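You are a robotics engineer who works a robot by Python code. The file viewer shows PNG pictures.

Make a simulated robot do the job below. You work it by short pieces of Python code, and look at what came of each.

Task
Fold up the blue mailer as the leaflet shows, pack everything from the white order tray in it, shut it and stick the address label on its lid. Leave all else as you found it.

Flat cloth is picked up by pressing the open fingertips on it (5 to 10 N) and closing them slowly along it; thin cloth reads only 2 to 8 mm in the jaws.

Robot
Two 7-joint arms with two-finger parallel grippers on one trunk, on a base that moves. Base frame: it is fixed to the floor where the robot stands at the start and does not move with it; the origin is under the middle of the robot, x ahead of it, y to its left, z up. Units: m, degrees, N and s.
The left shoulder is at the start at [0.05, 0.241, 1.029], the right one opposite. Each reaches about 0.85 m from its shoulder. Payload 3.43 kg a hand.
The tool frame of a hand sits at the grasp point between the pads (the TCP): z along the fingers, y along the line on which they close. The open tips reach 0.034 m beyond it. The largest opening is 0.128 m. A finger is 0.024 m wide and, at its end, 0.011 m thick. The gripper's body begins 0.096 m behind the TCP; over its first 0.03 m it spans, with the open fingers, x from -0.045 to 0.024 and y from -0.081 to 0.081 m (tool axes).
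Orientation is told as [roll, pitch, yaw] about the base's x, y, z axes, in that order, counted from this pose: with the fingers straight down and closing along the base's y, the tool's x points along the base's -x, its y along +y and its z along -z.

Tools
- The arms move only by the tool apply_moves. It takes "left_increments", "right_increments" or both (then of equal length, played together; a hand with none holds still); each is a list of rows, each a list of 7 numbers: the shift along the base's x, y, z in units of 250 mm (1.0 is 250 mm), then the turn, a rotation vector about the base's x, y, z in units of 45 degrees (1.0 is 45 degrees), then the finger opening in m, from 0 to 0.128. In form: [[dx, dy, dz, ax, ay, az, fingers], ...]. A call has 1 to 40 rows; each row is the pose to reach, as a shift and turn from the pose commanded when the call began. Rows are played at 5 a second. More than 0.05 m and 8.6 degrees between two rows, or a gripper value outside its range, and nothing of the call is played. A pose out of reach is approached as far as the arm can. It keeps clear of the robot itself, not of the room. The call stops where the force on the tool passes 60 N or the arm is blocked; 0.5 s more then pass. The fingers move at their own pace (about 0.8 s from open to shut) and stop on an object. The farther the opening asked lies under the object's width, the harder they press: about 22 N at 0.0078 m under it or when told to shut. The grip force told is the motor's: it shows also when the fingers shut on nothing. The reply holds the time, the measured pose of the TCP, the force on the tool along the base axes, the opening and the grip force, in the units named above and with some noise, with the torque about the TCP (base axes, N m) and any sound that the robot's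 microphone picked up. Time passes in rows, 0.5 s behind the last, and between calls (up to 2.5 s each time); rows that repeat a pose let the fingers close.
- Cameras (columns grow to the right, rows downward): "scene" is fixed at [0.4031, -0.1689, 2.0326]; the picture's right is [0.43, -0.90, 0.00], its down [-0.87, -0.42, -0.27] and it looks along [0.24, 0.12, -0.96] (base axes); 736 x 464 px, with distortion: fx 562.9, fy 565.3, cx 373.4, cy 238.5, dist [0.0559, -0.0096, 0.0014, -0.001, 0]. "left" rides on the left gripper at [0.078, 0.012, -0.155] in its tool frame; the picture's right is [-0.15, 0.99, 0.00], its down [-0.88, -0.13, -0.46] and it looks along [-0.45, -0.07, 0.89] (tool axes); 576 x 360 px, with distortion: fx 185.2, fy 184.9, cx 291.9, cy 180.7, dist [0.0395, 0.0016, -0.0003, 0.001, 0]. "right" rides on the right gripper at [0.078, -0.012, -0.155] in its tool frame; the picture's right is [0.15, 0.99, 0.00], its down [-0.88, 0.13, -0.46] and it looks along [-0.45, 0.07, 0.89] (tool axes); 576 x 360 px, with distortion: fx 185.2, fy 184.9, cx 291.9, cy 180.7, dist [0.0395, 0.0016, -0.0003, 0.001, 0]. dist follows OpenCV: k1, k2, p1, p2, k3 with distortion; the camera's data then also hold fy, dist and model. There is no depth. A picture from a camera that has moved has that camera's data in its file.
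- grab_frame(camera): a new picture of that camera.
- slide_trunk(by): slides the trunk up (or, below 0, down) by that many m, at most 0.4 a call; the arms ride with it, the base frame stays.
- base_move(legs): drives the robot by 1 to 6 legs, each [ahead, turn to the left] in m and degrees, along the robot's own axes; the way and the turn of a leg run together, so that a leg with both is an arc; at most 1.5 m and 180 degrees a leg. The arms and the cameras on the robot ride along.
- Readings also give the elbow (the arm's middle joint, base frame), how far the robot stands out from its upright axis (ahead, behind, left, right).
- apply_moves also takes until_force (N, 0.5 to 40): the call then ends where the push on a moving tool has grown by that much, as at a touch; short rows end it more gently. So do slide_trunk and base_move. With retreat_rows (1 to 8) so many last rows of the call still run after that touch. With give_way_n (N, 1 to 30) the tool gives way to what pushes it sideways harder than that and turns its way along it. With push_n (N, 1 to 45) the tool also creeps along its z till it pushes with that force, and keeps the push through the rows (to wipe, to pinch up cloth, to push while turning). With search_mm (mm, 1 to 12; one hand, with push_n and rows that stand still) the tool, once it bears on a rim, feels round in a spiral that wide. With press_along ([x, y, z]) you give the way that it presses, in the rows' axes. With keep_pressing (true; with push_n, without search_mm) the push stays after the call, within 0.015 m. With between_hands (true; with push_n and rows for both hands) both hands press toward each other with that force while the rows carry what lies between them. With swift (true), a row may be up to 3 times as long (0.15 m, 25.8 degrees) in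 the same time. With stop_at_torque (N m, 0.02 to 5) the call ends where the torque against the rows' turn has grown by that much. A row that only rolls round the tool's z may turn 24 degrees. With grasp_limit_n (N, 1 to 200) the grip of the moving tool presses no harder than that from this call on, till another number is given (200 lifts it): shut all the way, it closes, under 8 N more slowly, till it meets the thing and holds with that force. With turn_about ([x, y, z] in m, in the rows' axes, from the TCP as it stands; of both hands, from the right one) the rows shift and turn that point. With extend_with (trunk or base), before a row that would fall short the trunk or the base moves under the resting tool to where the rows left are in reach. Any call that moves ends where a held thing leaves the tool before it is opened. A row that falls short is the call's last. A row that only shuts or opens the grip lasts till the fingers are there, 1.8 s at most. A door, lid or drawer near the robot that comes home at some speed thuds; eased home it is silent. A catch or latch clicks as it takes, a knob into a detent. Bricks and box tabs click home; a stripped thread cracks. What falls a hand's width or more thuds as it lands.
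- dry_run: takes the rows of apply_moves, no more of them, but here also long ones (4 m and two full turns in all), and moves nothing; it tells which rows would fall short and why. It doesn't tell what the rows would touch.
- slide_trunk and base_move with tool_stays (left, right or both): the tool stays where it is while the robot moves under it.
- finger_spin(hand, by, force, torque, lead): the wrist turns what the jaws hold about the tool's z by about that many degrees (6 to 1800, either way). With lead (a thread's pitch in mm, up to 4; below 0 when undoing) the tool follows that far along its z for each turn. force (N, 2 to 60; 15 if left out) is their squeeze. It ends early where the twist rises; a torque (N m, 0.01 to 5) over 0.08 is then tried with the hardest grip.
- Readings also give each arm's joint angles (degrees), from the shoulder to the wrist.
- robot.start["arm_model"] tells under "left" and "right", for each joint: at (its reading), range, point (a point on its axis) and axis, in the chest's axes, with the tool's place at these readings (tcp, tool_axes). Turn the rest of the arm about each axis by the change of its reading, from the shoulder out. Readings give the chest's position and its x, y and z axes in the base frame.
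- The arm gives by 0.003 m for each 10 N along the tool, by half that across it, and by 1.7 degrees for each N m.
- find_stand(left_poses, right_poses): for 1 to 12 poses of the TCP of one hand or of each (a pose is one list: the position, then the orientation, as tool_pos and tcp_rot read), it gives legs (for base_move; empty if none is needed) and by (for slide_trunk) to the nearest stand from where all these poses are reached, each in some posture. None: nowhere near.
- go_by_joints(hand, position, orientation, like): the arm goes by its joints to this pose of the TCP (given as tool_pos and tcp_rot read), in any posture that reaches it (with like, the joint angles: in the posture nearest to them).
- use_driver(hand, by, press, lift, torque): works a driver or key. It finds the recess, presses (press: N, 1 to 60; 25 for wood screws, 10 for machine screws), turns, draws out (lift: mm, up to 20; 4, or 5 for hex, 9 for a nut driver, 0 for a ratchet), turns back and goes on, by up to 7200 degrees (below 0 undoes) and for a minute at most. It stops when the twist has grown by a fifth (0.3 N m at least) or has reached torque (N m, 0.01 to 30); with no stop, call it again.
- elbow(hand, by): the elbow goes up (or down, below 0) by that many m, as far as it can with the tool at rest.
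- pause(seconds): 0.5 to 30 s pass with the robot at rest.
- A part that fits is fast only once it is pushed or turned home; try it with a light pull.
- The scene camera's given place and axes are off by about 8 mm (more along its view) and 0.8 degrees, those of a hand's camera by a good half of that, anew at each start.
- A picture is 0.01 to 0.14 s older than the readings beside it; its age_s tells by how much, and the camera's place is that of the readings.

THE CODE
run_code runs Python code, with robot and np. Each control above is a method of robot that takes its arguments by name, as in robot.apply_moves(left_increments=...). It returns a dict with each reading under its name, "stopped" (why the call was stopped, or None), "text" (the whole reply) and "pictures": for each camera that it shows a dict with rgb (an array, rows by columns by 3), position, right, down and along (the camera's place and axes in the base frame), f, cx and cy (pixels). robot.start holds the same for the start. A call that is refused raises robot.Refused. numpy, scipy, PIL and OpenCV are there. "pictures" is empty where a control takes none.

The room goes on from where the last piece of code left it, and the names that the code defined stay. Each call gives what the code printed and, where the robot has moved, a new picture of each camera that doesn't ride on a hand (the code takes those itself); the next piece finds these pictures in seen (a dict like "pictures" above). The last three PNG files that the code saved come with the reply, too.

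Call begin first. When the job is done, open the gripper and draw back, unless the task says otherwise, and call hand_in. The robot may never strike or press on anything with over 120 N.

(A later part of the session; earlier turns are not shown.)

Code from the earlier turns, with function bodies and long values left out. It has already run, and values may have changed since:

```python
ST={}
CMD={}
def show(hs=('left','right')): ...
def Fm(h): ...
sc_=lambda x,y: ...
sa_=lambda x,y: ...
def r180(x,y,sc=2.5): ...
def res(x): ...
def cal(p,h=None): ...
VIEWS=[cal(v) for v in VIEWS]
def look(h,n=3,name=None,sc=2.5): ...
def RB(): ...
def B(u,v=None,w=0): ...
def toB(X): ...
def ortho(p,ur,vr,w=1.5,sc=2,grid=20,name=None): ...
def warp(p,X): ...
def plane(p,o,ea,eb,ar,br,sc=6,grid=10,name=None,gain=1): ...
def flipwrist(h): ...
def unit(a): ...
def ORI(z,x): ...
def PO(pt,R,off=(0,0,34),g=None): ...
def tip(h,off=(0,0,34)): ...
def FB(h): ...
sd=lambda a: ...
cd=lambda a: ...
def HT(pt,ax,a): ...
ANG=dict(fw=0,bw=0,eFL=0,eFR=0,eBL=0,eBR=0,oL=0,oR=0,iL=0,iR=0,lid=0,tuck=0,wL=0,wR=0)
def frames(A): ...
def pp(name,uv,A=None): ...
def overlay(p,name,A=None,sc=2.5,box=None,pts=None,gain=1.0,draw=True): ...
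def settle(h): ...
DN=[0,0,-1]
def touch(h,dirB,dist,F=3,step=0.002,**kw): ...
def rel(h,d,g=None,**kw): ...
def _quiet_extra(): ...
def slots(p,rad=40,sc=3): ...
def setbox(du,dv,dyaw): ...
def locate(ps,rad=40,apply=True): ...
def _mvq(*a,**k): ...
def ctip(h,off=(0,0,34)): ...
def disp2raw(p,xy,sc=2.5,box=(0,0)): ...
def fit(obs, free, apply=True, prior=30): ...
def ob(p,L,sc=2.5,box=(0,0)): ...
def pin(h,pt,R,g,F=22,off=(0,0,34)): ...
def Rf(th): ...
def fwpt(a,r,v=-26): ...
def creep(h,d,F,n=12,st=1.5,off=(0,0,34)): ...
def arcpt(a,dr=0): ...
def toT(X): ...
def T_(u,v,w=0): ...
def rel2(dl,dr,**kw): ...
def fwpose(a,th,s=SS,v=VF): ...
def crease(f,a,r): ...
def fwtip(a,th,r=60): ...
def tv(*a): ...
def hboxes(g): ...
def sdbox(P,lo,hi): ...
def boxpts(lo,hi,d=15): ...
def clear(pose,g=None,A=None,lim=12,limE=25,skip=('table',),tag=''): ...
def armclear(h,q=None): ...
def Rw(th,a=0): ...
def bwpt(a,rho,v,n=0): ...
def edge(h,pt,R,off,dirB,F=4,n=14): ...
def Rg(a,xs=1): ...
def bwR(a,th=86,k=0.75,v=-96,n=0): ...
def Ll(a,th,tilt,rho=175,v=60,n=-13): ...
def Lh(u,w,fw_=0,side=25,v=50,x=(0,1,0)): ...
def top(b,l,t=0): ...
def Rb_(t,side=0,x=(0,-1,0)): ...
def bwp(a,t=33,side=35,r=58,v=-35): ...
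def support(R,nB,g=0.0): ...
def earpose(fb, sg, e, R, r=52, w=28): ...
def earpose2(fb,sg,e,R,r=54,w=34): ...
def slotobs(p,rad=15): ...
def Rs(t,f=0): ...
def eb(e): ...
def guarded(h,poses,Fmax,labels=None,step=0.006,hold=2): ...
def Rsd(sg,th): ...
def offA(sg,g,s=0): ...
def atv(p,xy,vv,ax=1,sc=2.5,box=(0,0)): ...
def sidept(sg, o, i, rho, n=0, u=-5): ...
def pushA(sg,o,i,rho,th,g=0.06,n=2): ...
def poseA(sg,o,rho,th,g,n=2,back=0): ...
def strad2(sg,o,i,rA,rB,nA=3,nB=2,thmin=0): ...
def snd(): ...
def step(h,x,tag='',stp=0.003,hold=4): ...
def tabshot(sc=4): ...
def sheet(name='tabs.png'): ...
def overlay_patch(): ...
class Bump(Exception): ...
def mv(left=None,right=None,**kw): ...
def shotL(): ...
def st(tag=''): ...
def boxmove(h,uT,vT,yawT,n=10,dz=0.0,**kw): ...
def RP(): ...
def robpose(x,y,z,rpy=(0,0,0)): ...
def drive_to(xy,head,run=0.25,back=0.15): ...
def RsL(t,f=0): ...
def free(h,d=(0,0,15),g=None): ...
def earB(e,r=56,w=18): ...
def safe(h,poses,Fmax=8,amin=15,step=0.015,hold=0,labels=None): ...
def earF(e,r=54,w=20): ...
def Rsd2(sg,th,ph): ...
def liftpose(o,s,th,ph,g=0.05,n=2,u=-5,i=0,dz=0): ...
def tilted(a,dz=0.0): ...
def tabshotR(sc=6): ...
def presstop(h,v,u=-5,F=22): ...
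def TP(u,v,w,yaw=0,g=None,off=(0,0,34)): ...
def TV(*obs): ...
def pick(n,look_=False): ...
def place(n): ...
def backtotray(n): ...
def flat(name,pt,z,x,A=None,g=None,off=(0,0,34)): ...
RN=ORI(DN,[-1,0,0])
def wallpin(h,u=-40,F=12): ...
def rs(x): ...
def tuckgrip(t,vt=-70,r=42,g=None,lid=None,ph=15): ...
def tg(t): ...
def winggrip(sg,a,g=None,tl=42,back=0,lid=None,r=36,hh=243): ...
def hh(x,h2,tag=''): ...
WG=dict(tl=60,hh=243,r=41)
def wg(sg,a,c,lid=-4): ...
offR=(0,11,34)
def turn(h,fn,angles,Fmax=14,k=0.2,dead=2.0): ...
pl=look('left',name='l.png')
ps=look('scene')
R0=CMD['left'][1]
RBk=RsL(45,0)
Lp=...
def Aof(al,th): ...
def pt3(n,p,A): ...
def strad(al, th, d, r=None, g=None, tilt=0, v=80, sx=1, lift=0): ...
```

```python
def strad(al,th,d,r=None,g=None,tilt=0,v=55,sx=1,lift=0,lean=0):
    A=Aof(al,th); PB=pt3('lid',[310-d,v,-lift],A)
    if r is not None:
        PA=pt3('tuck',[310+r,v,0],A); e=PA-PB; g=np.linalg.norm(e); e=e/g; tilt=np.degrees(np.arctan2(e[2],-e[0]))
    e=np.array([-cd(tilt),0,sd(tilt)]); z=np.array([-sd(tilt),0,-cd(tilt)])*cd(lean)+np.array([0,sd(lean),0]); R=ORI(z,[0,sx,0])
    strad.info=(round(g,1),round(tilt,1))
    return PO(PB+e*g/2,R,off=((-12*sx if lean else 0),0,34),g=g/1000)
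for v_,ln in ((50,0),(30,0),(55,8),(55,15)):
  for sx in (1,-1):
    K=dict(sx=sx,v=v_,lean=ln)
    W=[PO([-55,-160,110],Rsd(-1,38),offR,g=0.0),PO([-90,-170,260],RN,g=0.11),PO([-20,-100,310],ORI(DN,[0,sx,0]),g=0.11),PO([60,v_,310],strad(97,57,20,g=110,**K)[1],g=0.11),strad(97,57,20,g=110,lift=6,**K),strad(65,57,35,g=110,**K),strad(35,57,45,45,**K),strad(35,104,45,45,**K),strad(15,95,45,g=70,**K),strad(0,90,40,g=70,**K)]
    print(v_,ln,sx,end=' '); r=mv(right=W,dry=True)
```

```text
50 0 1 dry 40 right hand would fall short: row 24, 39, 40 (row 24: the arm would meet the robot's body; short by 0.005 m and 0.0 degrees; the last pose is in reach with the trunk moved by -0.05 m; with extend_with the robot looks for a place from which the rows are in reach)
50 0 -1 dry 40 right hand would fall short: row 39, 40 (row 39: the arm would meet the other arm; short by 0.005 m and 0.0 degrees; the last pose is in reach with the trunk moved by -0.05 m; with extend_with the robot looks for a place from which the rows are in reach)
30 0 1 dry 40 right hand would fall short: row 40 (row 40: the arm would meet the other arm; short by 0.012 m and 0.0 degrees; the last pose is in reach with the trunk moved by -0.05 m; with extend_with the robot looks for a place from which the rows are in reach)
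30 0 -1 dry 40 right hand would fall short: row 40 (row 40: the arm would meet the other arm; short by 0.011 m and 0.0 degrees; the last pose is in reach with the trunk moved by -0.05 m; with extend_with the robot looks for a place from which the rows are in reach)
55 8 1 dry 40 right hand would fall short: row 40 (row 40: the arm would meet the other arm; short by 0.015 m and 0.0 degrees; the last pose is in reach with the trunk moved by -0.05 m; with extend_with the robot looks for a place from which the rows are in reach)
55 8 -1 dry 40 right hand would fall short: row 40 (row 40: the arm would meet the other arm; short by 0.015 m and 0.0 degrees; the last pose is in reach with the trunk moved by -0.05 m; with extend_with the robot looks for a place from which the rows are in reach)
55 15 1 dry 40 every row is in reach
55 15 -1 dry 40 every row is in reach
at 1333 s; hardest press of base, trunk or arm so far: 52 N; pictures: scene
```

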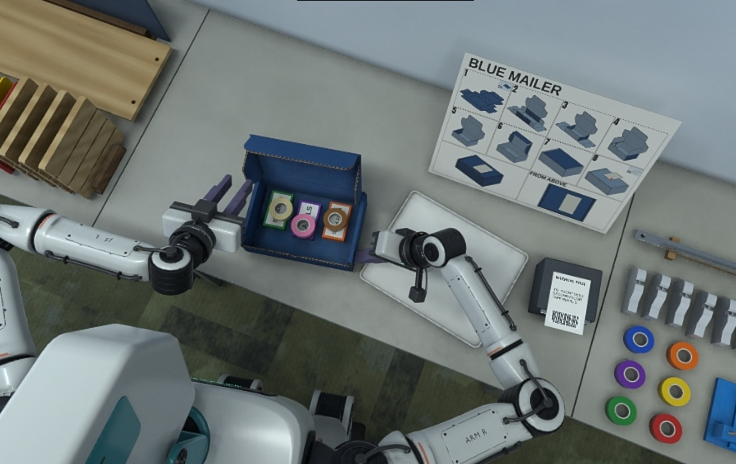

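```python
ok=safe('left',Lp[:3],Fmax=5)
show(['left']); print(ST['left_elbow'] if 'left_elbow' in ST else [k for k in ST])
if ok: ok=safe('left',[PO([113,110,66],RBk,g=0.0),Lp[3]],Fmax=4,step=0.01)
safe('right',[PO([-55,-135,55],Rsd(-1,38),offR,g=0.0),PO([-55,-165,120],Rsd(-1,38),offR,g=0.0)],Fmax=5)
pl=look('left'); overlay(pl,'l.png',sc=2.5)
show()
```

```text
0 [  5.  200.1 217.2] [ 0.4  0.4 -0.4] {} 
1 [ 60.  198.6 193.3] [-0.5 -0.2 -0.2] {} 
2 [113.2 163.4 122. ] [-0.4 -0.5 -0.4] {} 
L p [0.7362 0.3513 0.946 ] rpy [0.8, -45.1, -75.8] F [-0.3, -0.6, -0.4] T [0.0, 0.02, 0.0] w 0.0002 gf 16.9 J [80, 28, -80, 42, 125, -79, -84]
[0.3902, 0.4753, 1.1313]
0 [113.  108.3  68.3] [-0.2 -0.5 -0.7] {} 
1 [112.7  65.3  22.8] [-0.6  0.1 -0.7] {} 
0 [ -53.6 -142.7   48.6] [ 0.8 -0.7 -0.1] {} 
1 [ -55.2 -173.8  114.7] [0.2 0.3 0.2] {} 
view 239 left
Traceback (most recent call last):
  File "code180", line 5, in <module>
    pl=look('left'); overlay(pl,'l.png',sc=2.5)
                     ~~~~~~~^^^^^^^^^^^^^^^^^^^
  File "code2", line 18, in proj
    uv,_=cv2.projectPoints(c,np.zeros(3),np.zeros(3),K(p),np.array(p['dist'],float))
                                                     ~^^^
TypeError: 'dict' object is not callable
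at 1345 s; hardest press of base, trunk or arm so far: 52 N; pictures: scene
```

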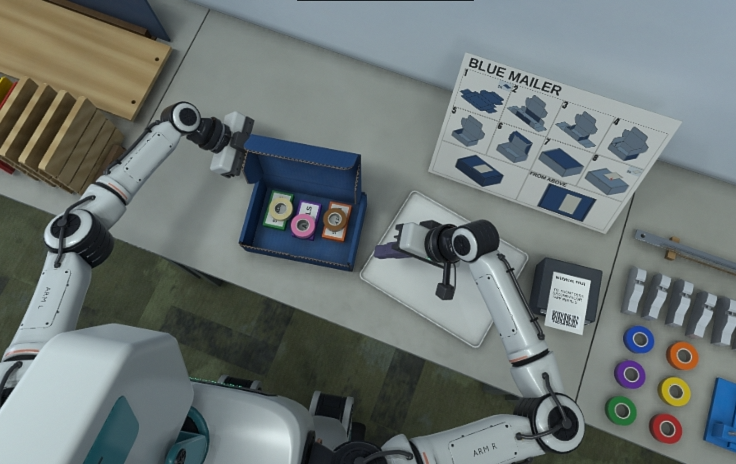

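```python
import linecache
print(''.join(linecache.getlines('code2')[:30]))
print({k:(v if k!='rgb' else 0) for k,v in pl.items()})
def K(p): return np.array([[p['f'],0,p['cx']],[0,p.get('fy',p['f']),p['cy']],[0,0,1.0]])
overlay(pl,'l.png',sc=2.5)
show()
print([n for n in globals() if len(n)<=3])
```

```text
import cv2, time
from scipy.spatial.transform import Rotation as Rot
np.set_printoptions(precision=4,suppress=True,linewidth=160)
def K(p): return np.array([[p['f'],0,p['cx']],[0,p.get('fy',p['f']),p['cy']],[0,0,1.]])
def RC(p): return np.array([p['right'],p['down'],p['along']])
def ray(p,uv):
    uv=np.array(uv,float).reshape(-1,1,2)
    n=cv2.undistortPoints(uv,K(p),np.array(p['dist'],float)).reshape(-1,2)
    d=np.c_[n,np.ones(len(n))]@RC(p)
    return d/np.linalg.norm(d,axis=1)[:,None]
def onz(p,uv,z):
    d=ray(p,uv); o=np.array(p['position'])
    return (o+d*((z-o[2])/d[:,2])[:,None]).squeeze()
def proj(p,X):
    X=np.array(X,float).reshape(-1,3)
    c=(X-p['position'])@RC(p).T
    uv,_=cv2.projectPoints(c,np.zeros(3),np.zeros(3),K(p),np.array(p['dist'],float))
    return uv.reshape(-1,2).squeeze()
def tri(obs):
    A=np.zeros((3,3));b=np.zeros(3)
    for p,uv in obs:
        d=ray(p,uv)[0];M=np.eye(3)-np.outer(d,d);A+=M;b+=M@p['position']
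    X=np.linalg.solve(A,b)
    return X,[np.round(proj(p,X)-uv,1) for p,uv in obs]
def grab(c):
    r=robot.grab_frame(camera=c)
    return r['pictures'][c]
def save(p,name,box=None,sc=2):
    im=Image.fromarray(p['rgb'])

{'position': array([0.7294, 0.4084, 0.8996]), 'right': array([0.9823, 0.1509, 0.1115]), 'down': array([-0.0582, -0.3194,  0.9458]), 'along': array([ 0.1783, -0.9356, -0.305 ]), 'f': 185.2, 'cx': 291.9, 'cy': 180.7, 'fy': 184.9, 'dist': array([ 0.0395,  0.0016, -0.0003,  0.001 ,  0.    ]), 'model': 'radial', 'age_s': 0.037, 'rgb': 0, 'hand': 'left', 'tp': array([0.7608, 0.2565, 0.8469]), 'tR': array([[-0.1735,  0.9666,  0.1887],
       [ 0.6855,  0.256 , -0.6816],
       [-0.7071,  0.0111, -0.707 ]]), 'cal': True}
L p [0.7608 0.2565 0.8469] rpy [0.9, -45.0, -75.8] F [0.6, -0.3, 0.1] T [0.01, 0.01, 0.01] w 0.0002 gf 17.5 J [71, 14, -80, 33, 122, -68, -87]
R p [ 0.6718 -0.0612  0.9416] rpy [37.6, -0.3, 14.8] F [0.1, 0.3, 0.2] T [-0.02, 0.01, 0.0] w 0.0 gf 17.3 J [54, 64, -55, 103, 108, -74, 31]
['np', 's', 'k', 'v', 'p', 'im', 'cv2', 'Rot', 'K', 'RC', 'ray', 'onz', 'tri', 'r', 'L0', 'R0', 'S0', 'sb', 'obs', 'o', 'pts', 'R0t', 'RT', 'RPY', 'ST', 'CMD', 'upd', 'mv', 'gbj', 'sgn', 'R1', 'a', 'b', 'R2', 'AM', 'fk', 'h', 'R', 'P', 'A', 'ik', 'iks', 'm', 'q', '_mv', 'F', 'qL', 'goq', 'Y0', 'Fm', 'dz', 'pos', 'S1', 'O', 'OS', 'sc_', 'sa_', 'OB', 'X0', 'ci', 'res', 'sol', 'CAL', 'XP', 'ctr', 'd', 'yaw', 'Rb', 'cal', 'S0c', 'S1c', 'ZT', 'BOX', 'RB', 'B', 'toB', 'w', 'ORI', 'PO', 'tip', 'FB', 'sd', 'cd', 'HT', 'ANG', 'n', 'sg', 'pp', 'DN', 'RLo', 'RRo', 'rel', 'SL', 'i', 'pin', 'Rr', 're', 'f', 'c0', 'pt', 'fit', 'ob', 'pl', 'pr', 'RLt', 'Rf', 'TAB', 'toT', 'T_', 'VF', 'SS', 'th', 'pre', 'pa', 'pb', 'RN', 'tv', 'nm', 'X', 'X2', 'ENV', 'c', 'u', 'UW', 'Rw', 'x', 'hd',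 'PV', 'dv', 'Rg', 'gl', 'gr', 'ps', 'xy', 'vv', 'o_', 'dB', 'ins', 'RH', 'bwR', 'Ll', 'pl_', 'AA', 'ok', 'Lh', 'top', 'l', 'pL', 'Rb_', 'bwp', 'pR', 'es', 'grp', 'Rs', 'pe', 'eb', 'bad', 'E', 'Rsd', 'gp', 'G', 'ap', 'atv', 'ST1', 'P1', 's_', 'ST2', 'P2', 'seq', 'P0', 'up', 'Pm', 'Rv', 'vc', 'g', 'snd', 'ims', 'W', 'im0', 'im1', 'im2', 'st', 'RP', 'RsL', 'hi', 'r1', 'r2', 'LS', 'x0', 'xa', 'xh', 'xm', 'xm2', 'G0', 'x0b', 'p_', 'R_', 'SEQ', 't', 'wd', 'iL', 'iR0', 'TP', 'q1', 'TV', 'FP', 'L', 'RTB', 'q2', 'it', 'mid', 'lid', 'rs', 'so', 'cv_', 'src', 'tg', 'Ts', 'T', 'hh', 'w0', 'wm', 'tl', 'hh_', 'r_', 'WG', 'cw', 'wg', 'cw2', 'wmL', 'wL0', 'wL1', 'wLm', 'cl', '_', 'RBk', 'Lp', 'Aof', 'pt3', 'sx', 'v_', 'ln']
at 1345 s; hardest press of base, trunk or arm so far: 52 N; pictures: l.png
```

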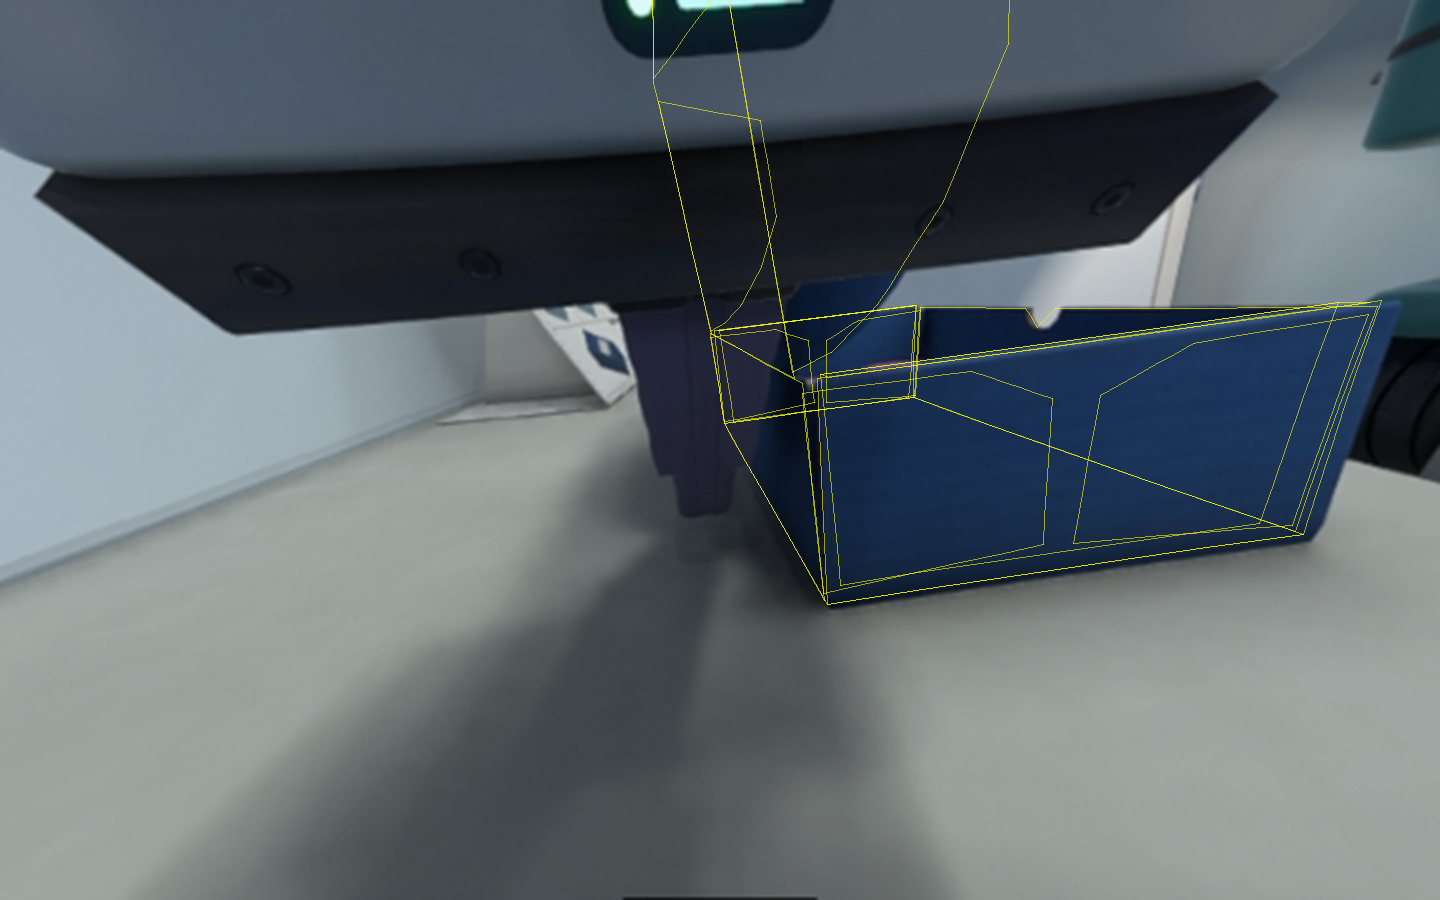

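```python
KW=dict(sx=-1,v=50,lean=0)
W=[PO([-90,-170,260],RN,g=0.0),PO([-20,-100,315],ORI(DN,[0,-1,0]),g=0.11),PO([56,50,315],ORI(DN,[0,-1,0]),g=0.11),strad(97,57,20,g=110,lift=10,**KW),strad(65,57,35,g=110,**KW),strad(35,57,45,45,**KW),strad(35,104,45,45,**KW),strad(15,95,45,g=70,**KW),strad(0,90,40,g=70,**KW)]
r=mv(right=W,dry=True)
for i,x in enumerate(W[:4]): clear(x,tag=str(i)); print(hh(x,'left'), toB(x[0]).round())
print([hh(x,'left') for x in W[4:]])
```

```text
dry 40 every row is in reach
0 {}
(329, 'f+/body') [ -90. -170.  294.]
1 {}
(273, 'f-/body') [ -20. -100.  349.]
2 {}
(165, 'f-/body') [ 56.  50. 349.]
3 {'f-/lid': 9, 'f-/tuck': 7}
(90, 'f-/body') [ 56.  50. 243.]
[(75, 'f-/body'), (75, 'f-/body'), (76, 'f-/body'), (81, 'F-/body'), (76, 'body/body')]
at 1345 s; hardest press of base, trunk or arm so far: 52 N; pictures: scene
```

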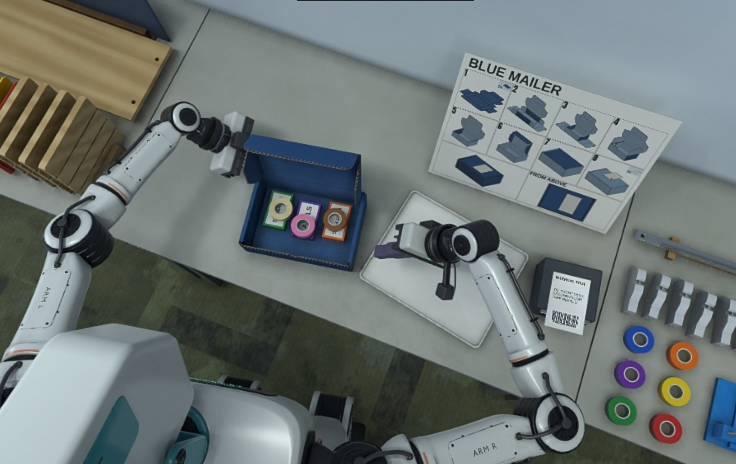

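```python
W[2]=PO([59,50,315],ORI(DN,[0,-1,0]),g=0.11); W[3]=strad(97,57,20,g=110,lift=13,**KW)
safe('right',W[:4],Fmax=4,step=0.025)
pr=look('right'); overlay(pr,'r.png',sc=2.5)
show(); print(ST['right_elbow'])
```

```text
0 [ -90.2 -168.4  259.7] [ 0.4 -0.3  0.2] {} 
1 [-18.1 -99.5 315.7] [-1.   0.5 -0.1] {} 
2 [ 59.1  49.3 314. ] [-0.7 -0.2  0.9] {} 
3 [ 57.5  48.8 208.5] [ 0.   0.  -0.2] {} 
view 240 right
L p [0.7607 0.2551 0.8479] rpy [0.7, -45.0, -75.7] F [0.8, -0.1, 0.1] T [-0.01, 0.0, 0.0] w 0.0002 gf 17.2 J [72, 15, -84, 34, 125, -68, -87]
R p [0.7181 0.2029 1.0425] rpy [-0.4, -0.2, 104.8] F [0.0, 0.0, -0.2] T [0.01, -0.01, 0.02] w 0.1098 gf 0.0 J [102, -4, -93, 44, 101, -96, -39]
[0.5753, -0.0619, 1.2399]
at 1353 s; hardest press of base, trunk or arm so far: 52 N; pictures: scene, r.png
```

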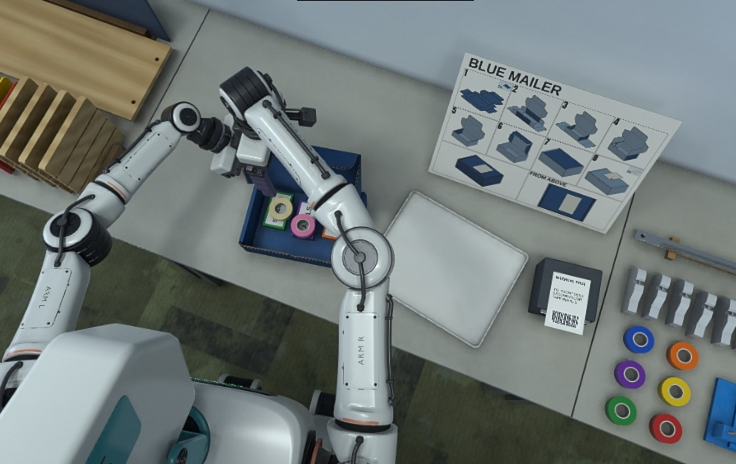

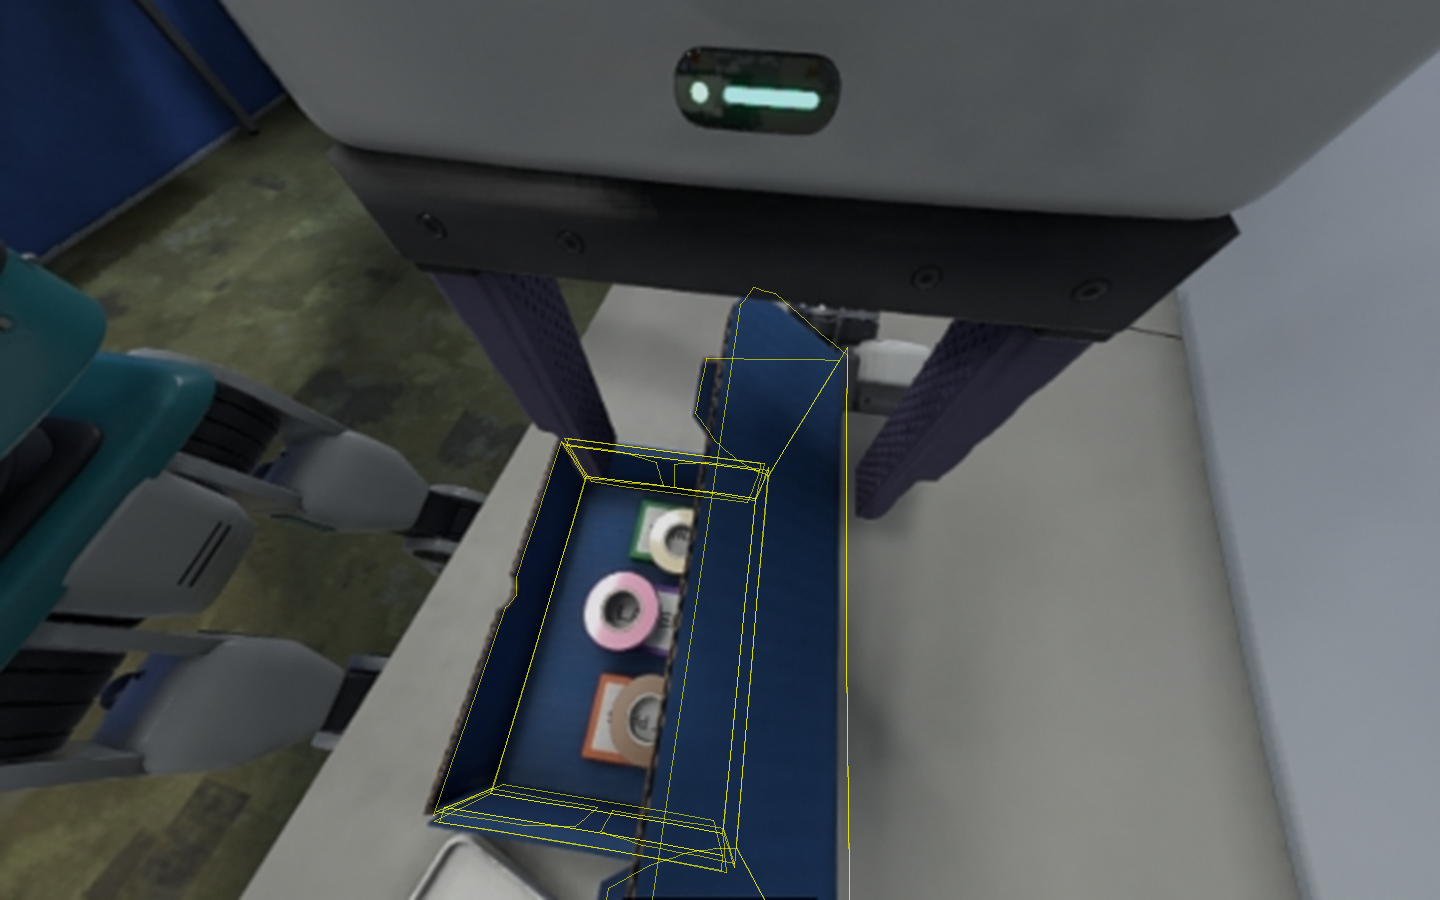

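```python
def both(al,th,names=('l.png','r.png')):
    global pl,pr
    pl=look('left'); pr=look('right'); A=Aof(al,th)
    overlay(pl,names[0],A,sc=2.5); overlay(pr,names[1],A,sc=2.5)
for al,d in ((96,20),(90,22),(83,25),(76,28),(69,31),(62,34)):
    f=step('right',strad(al,57,d,g=110,**KW),tag=str(al),stp=0.005,hold=3)
    if np.linalg.norm(f)>4.5: print('GUARD'); break
both(al,57)
```

```text
96 [ 43.6  48.8 210.5] [0.3 0.2 0.1] [0.0, 0.0, -0.01] 0.1097 0.1 []
90 [ 28.3  48.6 209. ] [ 0.4 -0.3  0.6] [0.02, -0.04, -0.05] 0.1097 0.3 []
83 [ 12.6  49.1 204.5] [ 0.7  0.2 -0. ] [0.0, -0.01, 0.01] 0.1098 0.1 []
76 [ -4.4  50.5 200.2] [ 0.6  0.1 -0. ] [0.01, -0.05, 0.01] 0.1098 0.4 []
69 [-15.5  49.4 192.1] [ 0.4 -0.5  0.9] [0.03, -0.09, 0.02] 0.1098 0.1 []
62 [-30.2  49.1 184.5] [0.8 0.2 1.5] [0.04, -0.07, 0.02] 0.1098 0.6 []
view 241 left
view 242 right
at 1362 s; hardest press of base, trunk or arm so far: 52 N; pictures: scene, l.png, r.png
```

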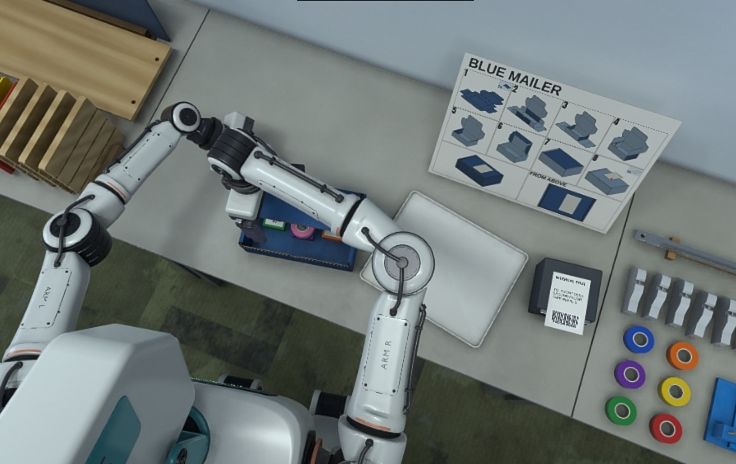

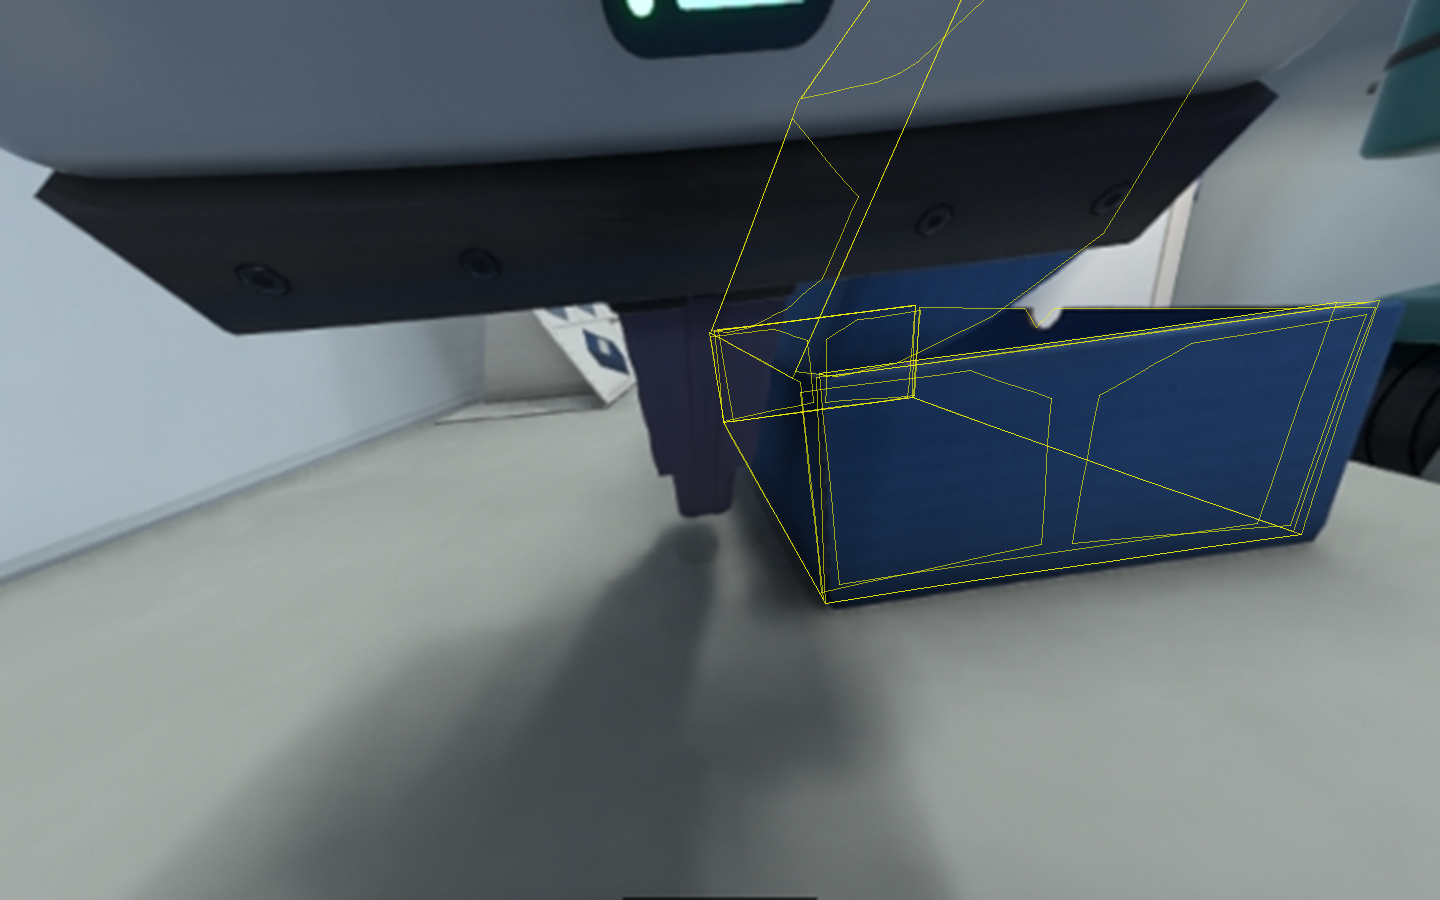

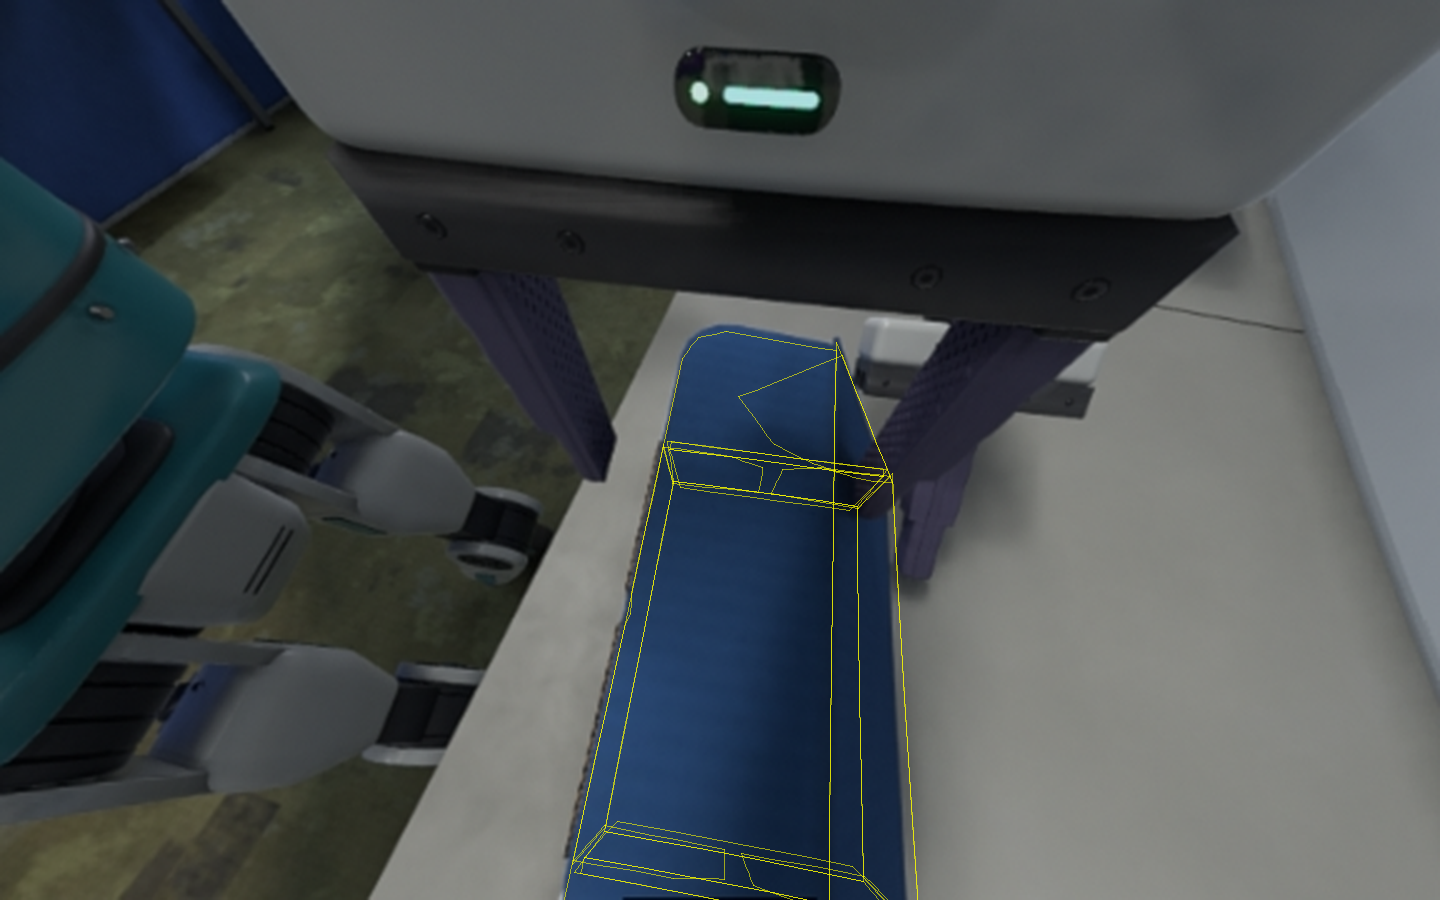

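```python
for al,d in ((57,36),(52,38),(47,40),(42,42),(38,44)):
    f=step('right',strad(al,57,d,g=110,**KW),tag=str(al),stp=0.004,hold=3)
    if np.linalg.norm(f)>4.5: print('GUARD'); break
both(al,57)
ps=look('scene'); overlay(ps,'s.png',Aof(al,57),sc=5,box=(210,130,410,290),draw=False,gain=1.4)
```

```text
57 [-37.7  49.8 178.1] [0.9 0.1 1.3] [0.03, -0.08, 0.02] 0.1098 0.8 []
52 [-43.9  48.9 169. ] [ 0.9 -0.4  1. ] [-0.01, -0.11, -0.03] 0.1098 1.0 []
47 [-52.1  49.8 162.2] [1.  0.  1.1] [0.02, -0.09, 0.0] 0.1101 0.5 []
42 [-58.7  49.4 152.1] [ 0.9 -0.3  1.6] [-0.03, -0.08, -0.02] 0.11 0.5 []
38 [-61.5  49.2 145. ] [0.2 0.4 2. ] [0.02, -0.12, 0.0] 0.11 0.5 []
view 243 left
view 244 right
view 245 scene
at 1369 s; hardest press of base, trunk or arm so far: 52 N; pictures: scene, l.png, r.png, s.png
```

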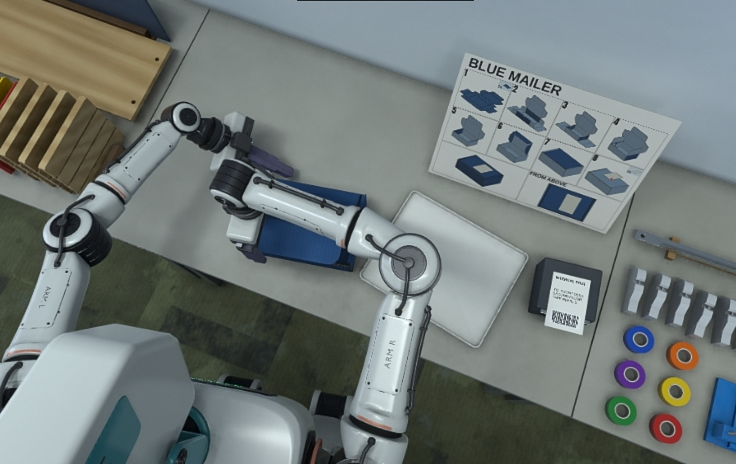

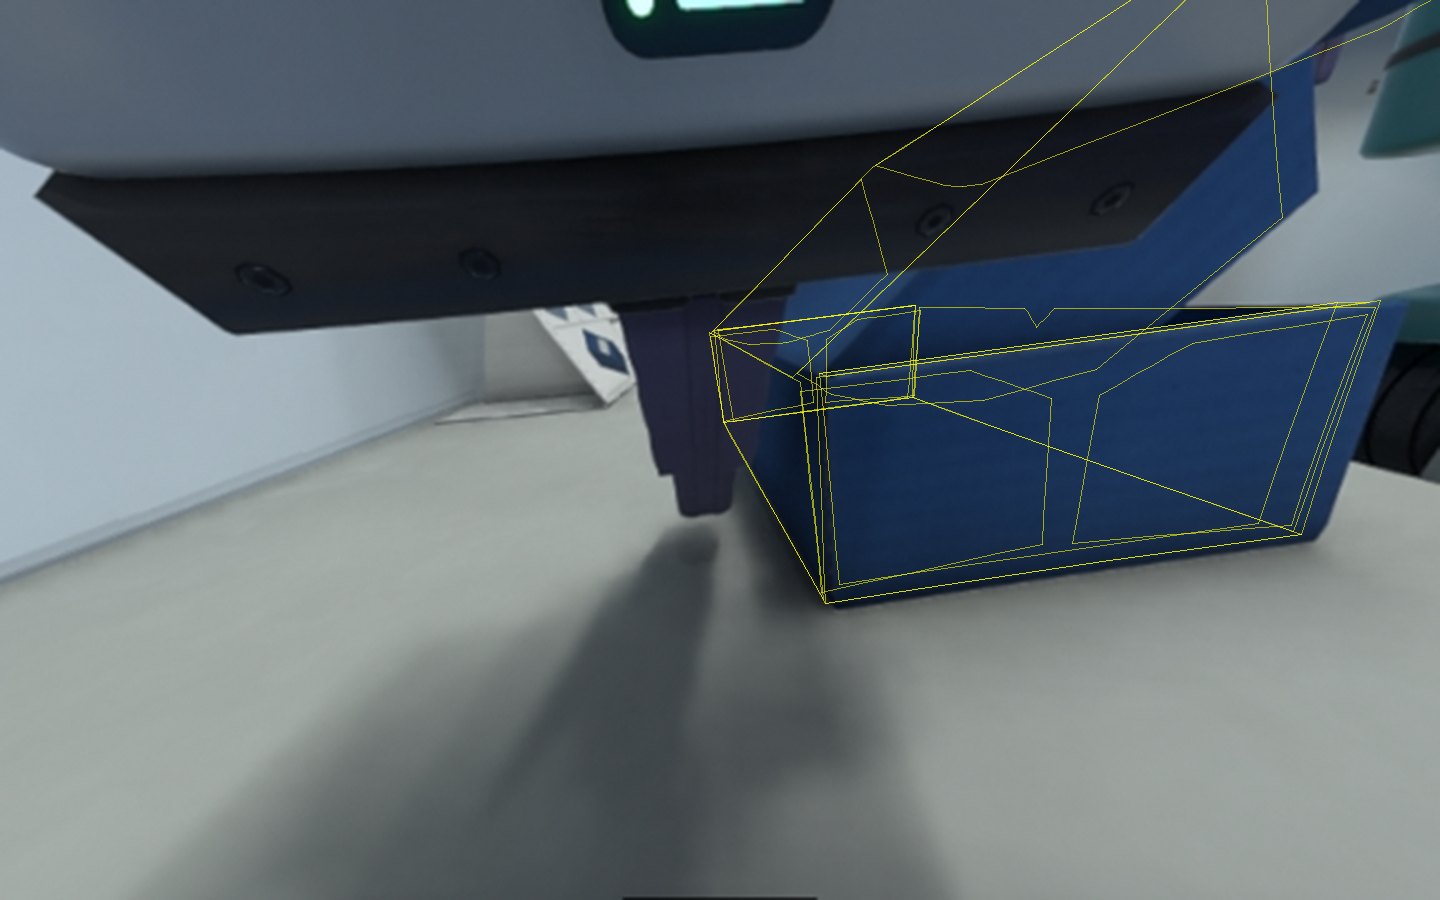

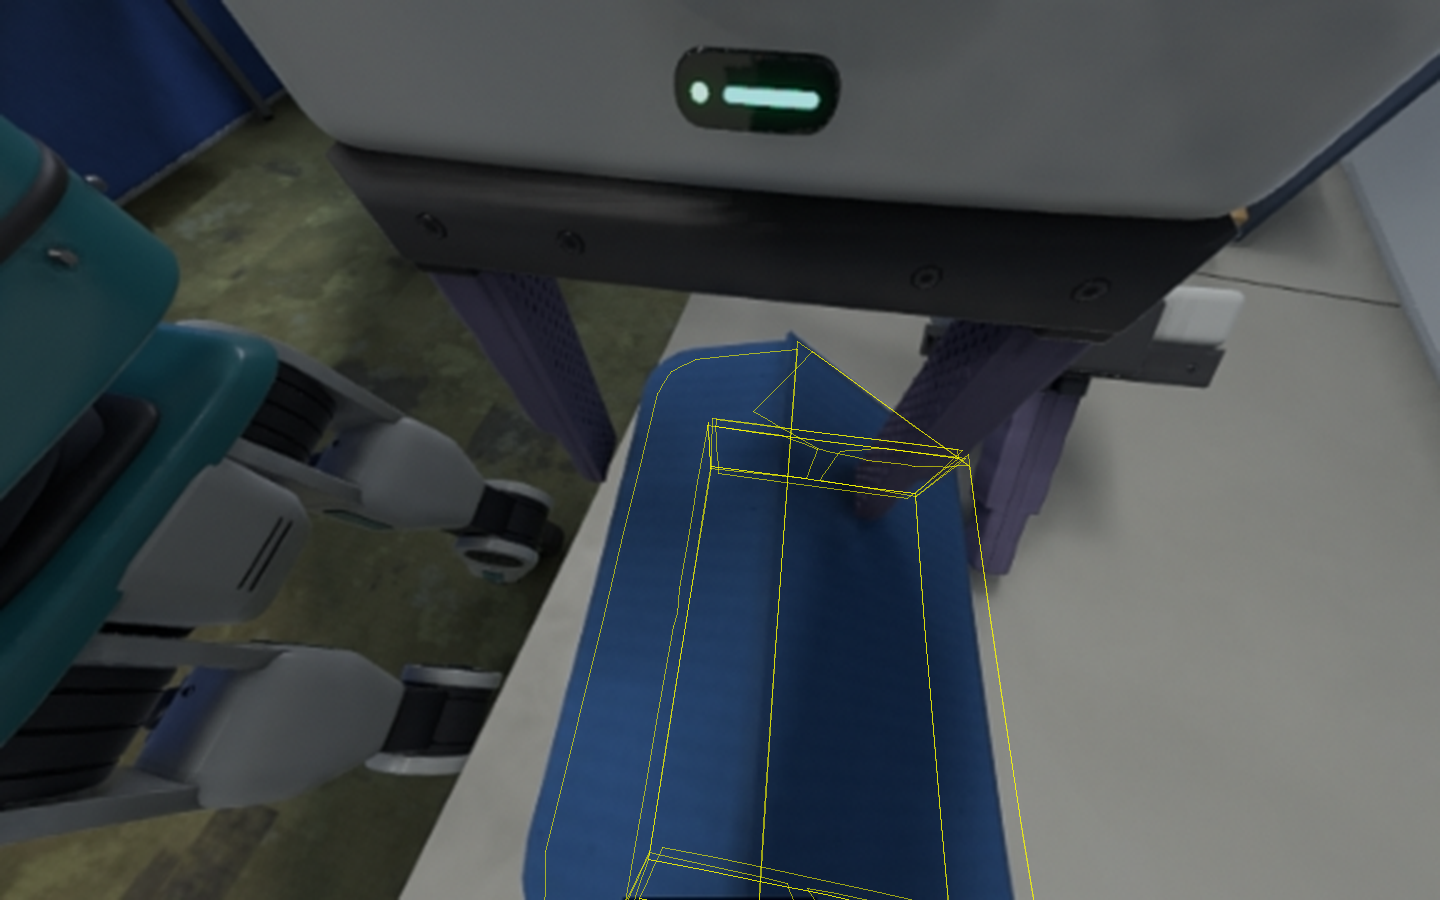

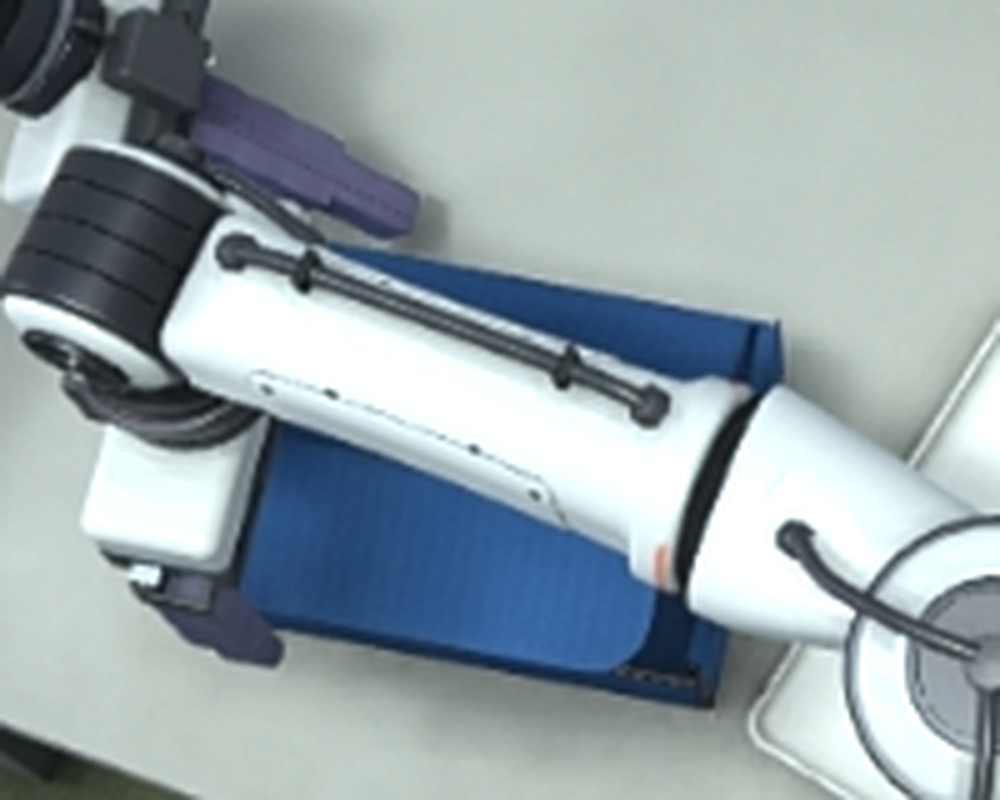

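```python
ANG.update(Aof(38,57))
pose0=CMD['right']
o1=ob(VIEWS[243],[('base',(80,120),(836,605)),('base',(-80,120),(1311,538)),('wL',(278,174),(1318,190))])
o2=ob(VIEWS[244],[('lid',(310,110),(790,333)),('lid',(153,110),(958,462)),('tuck',(377,86),(648,388)),('tuck',(377,-86),(524,850))])
sc5=lambda x,y:np.array([210+x/5-0.4,130+y/5-0.4])
o3=[(VIEWS[245],'bw',(153,-118),sc5(776,322)),(VIEWS[245],'tuck',(377,-86),sc5(600,669)),(VIEWS[245],'base',(-80,-120),sc5(714,708))]
fit(o1+o2+o3,['u','v','y','bw','lid','tuck'],apply=False)
fit(o1+o2+o3,['u','y','bw','lid','tuck'],apply=False)
```

```text
{'bw': np.float64(91.4), 'lid': np.float64(48.5), 'tuck': np.float64(58.6)} [-2.1  0.9  0.2] res [[0.9, 0.3], [-0.4, 1.4], [0.2, -0.6], [0.1, 0.7], [0.9, -0.1], [0.5, 1.3], [-1.4, -0.7], [-0.7, 0.5], [-1.0, 1.2], [-0.7, 0.7]]
{'bw': np.float64(91.4), 'lid': np.float64(48.3), 'tuck': np.float64(60.0)} [-3.1  0.  -0.1] res [[0.9, 1.3], [0.1, 1.9], [0.8, -0.1], [0.3, 0.4], [1.2, -0.8], [0.4, 0.4], [-1.0, -1.1], [-0.3, 1.2], [-0.7, 1.6], [-0.5, 1.4]]
at 1369 s; hardest press of base, trunk or arm so far: 52 N; pictures: none, as the robot has not moved
```

```python
setbox(-2.6,0.5,0.1); ANG.update(bw=91,lid=48.8,tuck=59)
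for u_ in (106,101,99):
    step('left',PO([u_,60,20],RBk,g=0.0),tag='stop %d'%u_,stp=0.003,hold=2)
print(clear(CMD['left'],tag='L'))
ANG['bw']=90.5
# where is finger B now in the model?
pB=tip('right',(0,-55,34)); pB2=tip('right',(0,55,34)); print(pB,pB2)
T=frames(Aof(40.2,59))['lid']; print((np.linalg.inv(T)@np.r_[pB,1])[:3])
for th in (59,70,80,90,97,104):
    x=strad(38,th,45,45,**KW); print(th,strad.info,toB(x[0]).round(1),pt3('tuck',[377,50,0],Aof(38,th)).round(1))
for al in (38,34,30,27,24,20,15,10):
    print(al,[pt3('tuck',[377,50,0],Aof(al,th))[[0,2]].round(1).tolist() for th in (95,100,104)],pt3('tuck',[355,50,0],Aof(al,100))[[0,2]].round(1))
pl=look('left'); overlay(pl,'l.png',Aof(40.2,59),sc=2.5)
```

```text
box [0.6726 0.1409 0.8   ] 15.01 moved -2.6 0.5 0.1
stop 106 [105.9  59.   22. ] [ 0.4  0.3 -0. ] [-0.03, -0.02, 0.03] 0.0002 17.4 []
stop 101 [100.1  57.4  22.1] [-0.3 -0.2 -0.3] [-0.01, -0.01, 0.01] 0.0002 17.3 []
stop 99 [98.1 58.2 23.6] [-0.3 -0.  -0.2] [0.03, 0.0, -0.01] 0.0002 17.4 []
L {'f-/bw': 8, 'F-/bw': 3, 'F-/lid': 3, 'F-/eBL': 3, 'F-/oL': 2, 'F-/sL': 5, 'F-/iL': 5, 'F-/wL': 5}
{'f-/bw': 8, 'F-/bw': 3, 'F-/lid': 3, 'F-/eBL': 3, 'F-/oL': 2, 'F-/sL': 5, 'F-/iL': 5, 'F-/wL': 5}
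[ -3.6969  48.3655 145.3815] [-113.692    48.7783  144.4215]
[262.5163  48.3655   0.0886]
59 (np.float64(79.3), np.float64(8.5)) [-42.5  50.  183.2] [-107.3   50.   147.6]
70 (np.float64(74.9), np.float64(3.0)) [-43.9  50.  179.7] [-101.7   50.   136. ]
80 (np.float64(70.2), np.float64(-2.0)) [-44.6  50.  176.5] [-94.8  50.  126.6]
90 (np.float64(65.1), np.float64(-7.0)) [-44.7  50.  173.5] [-86.4  50.  118.5]
97 (np.float64(61.1), np.float64(-10.5)) [-44.5  50.  171.6] [-79.7  50.  113.7]
104 (np.float64(57.0), np.float64(-14.0)) [-44.2  50.  169.8] [-72.5  50.  109.9]
38 [[-81.7, 115.0], [-76.7, 112.0], [-72.5, 109.9]] [-66.4 131.4]
34 [[-84.2, 103.7], [-79.0, 101.0], [-74.7, 99.2]] [-70.  121.1]
30 [[-85.8, 92.2], [-80.5, 89.9], [-76.0, 88.4]] [-72.9 110.6]
27 [[-86.6, 83.5], [-81.1, 81.5], [-76.6, 80.2]] [-74.6 102.5]
24 [[-86.8, 74.8], [-81.2, 73.1], [-76.7, 72.0]] [-75.9  94.4]
20 [[-86.5, 63.2], [-80.8, 61.9], [-76.2, 61.2]] [-77.   83.6]
15 [[-84.9, 48.8], [-79.1, 48.0], [-74.5, 47.7]] [-77.2  69.9]
10 [[-82.1, 34.6], [-76.3, 34.3], [-71.6, 34.4]] [-76.3  56.3]
view 246 left
at 1371 s; hardest press of base, trunk or arm so far: 52 N; pictures: scene, l.png
```

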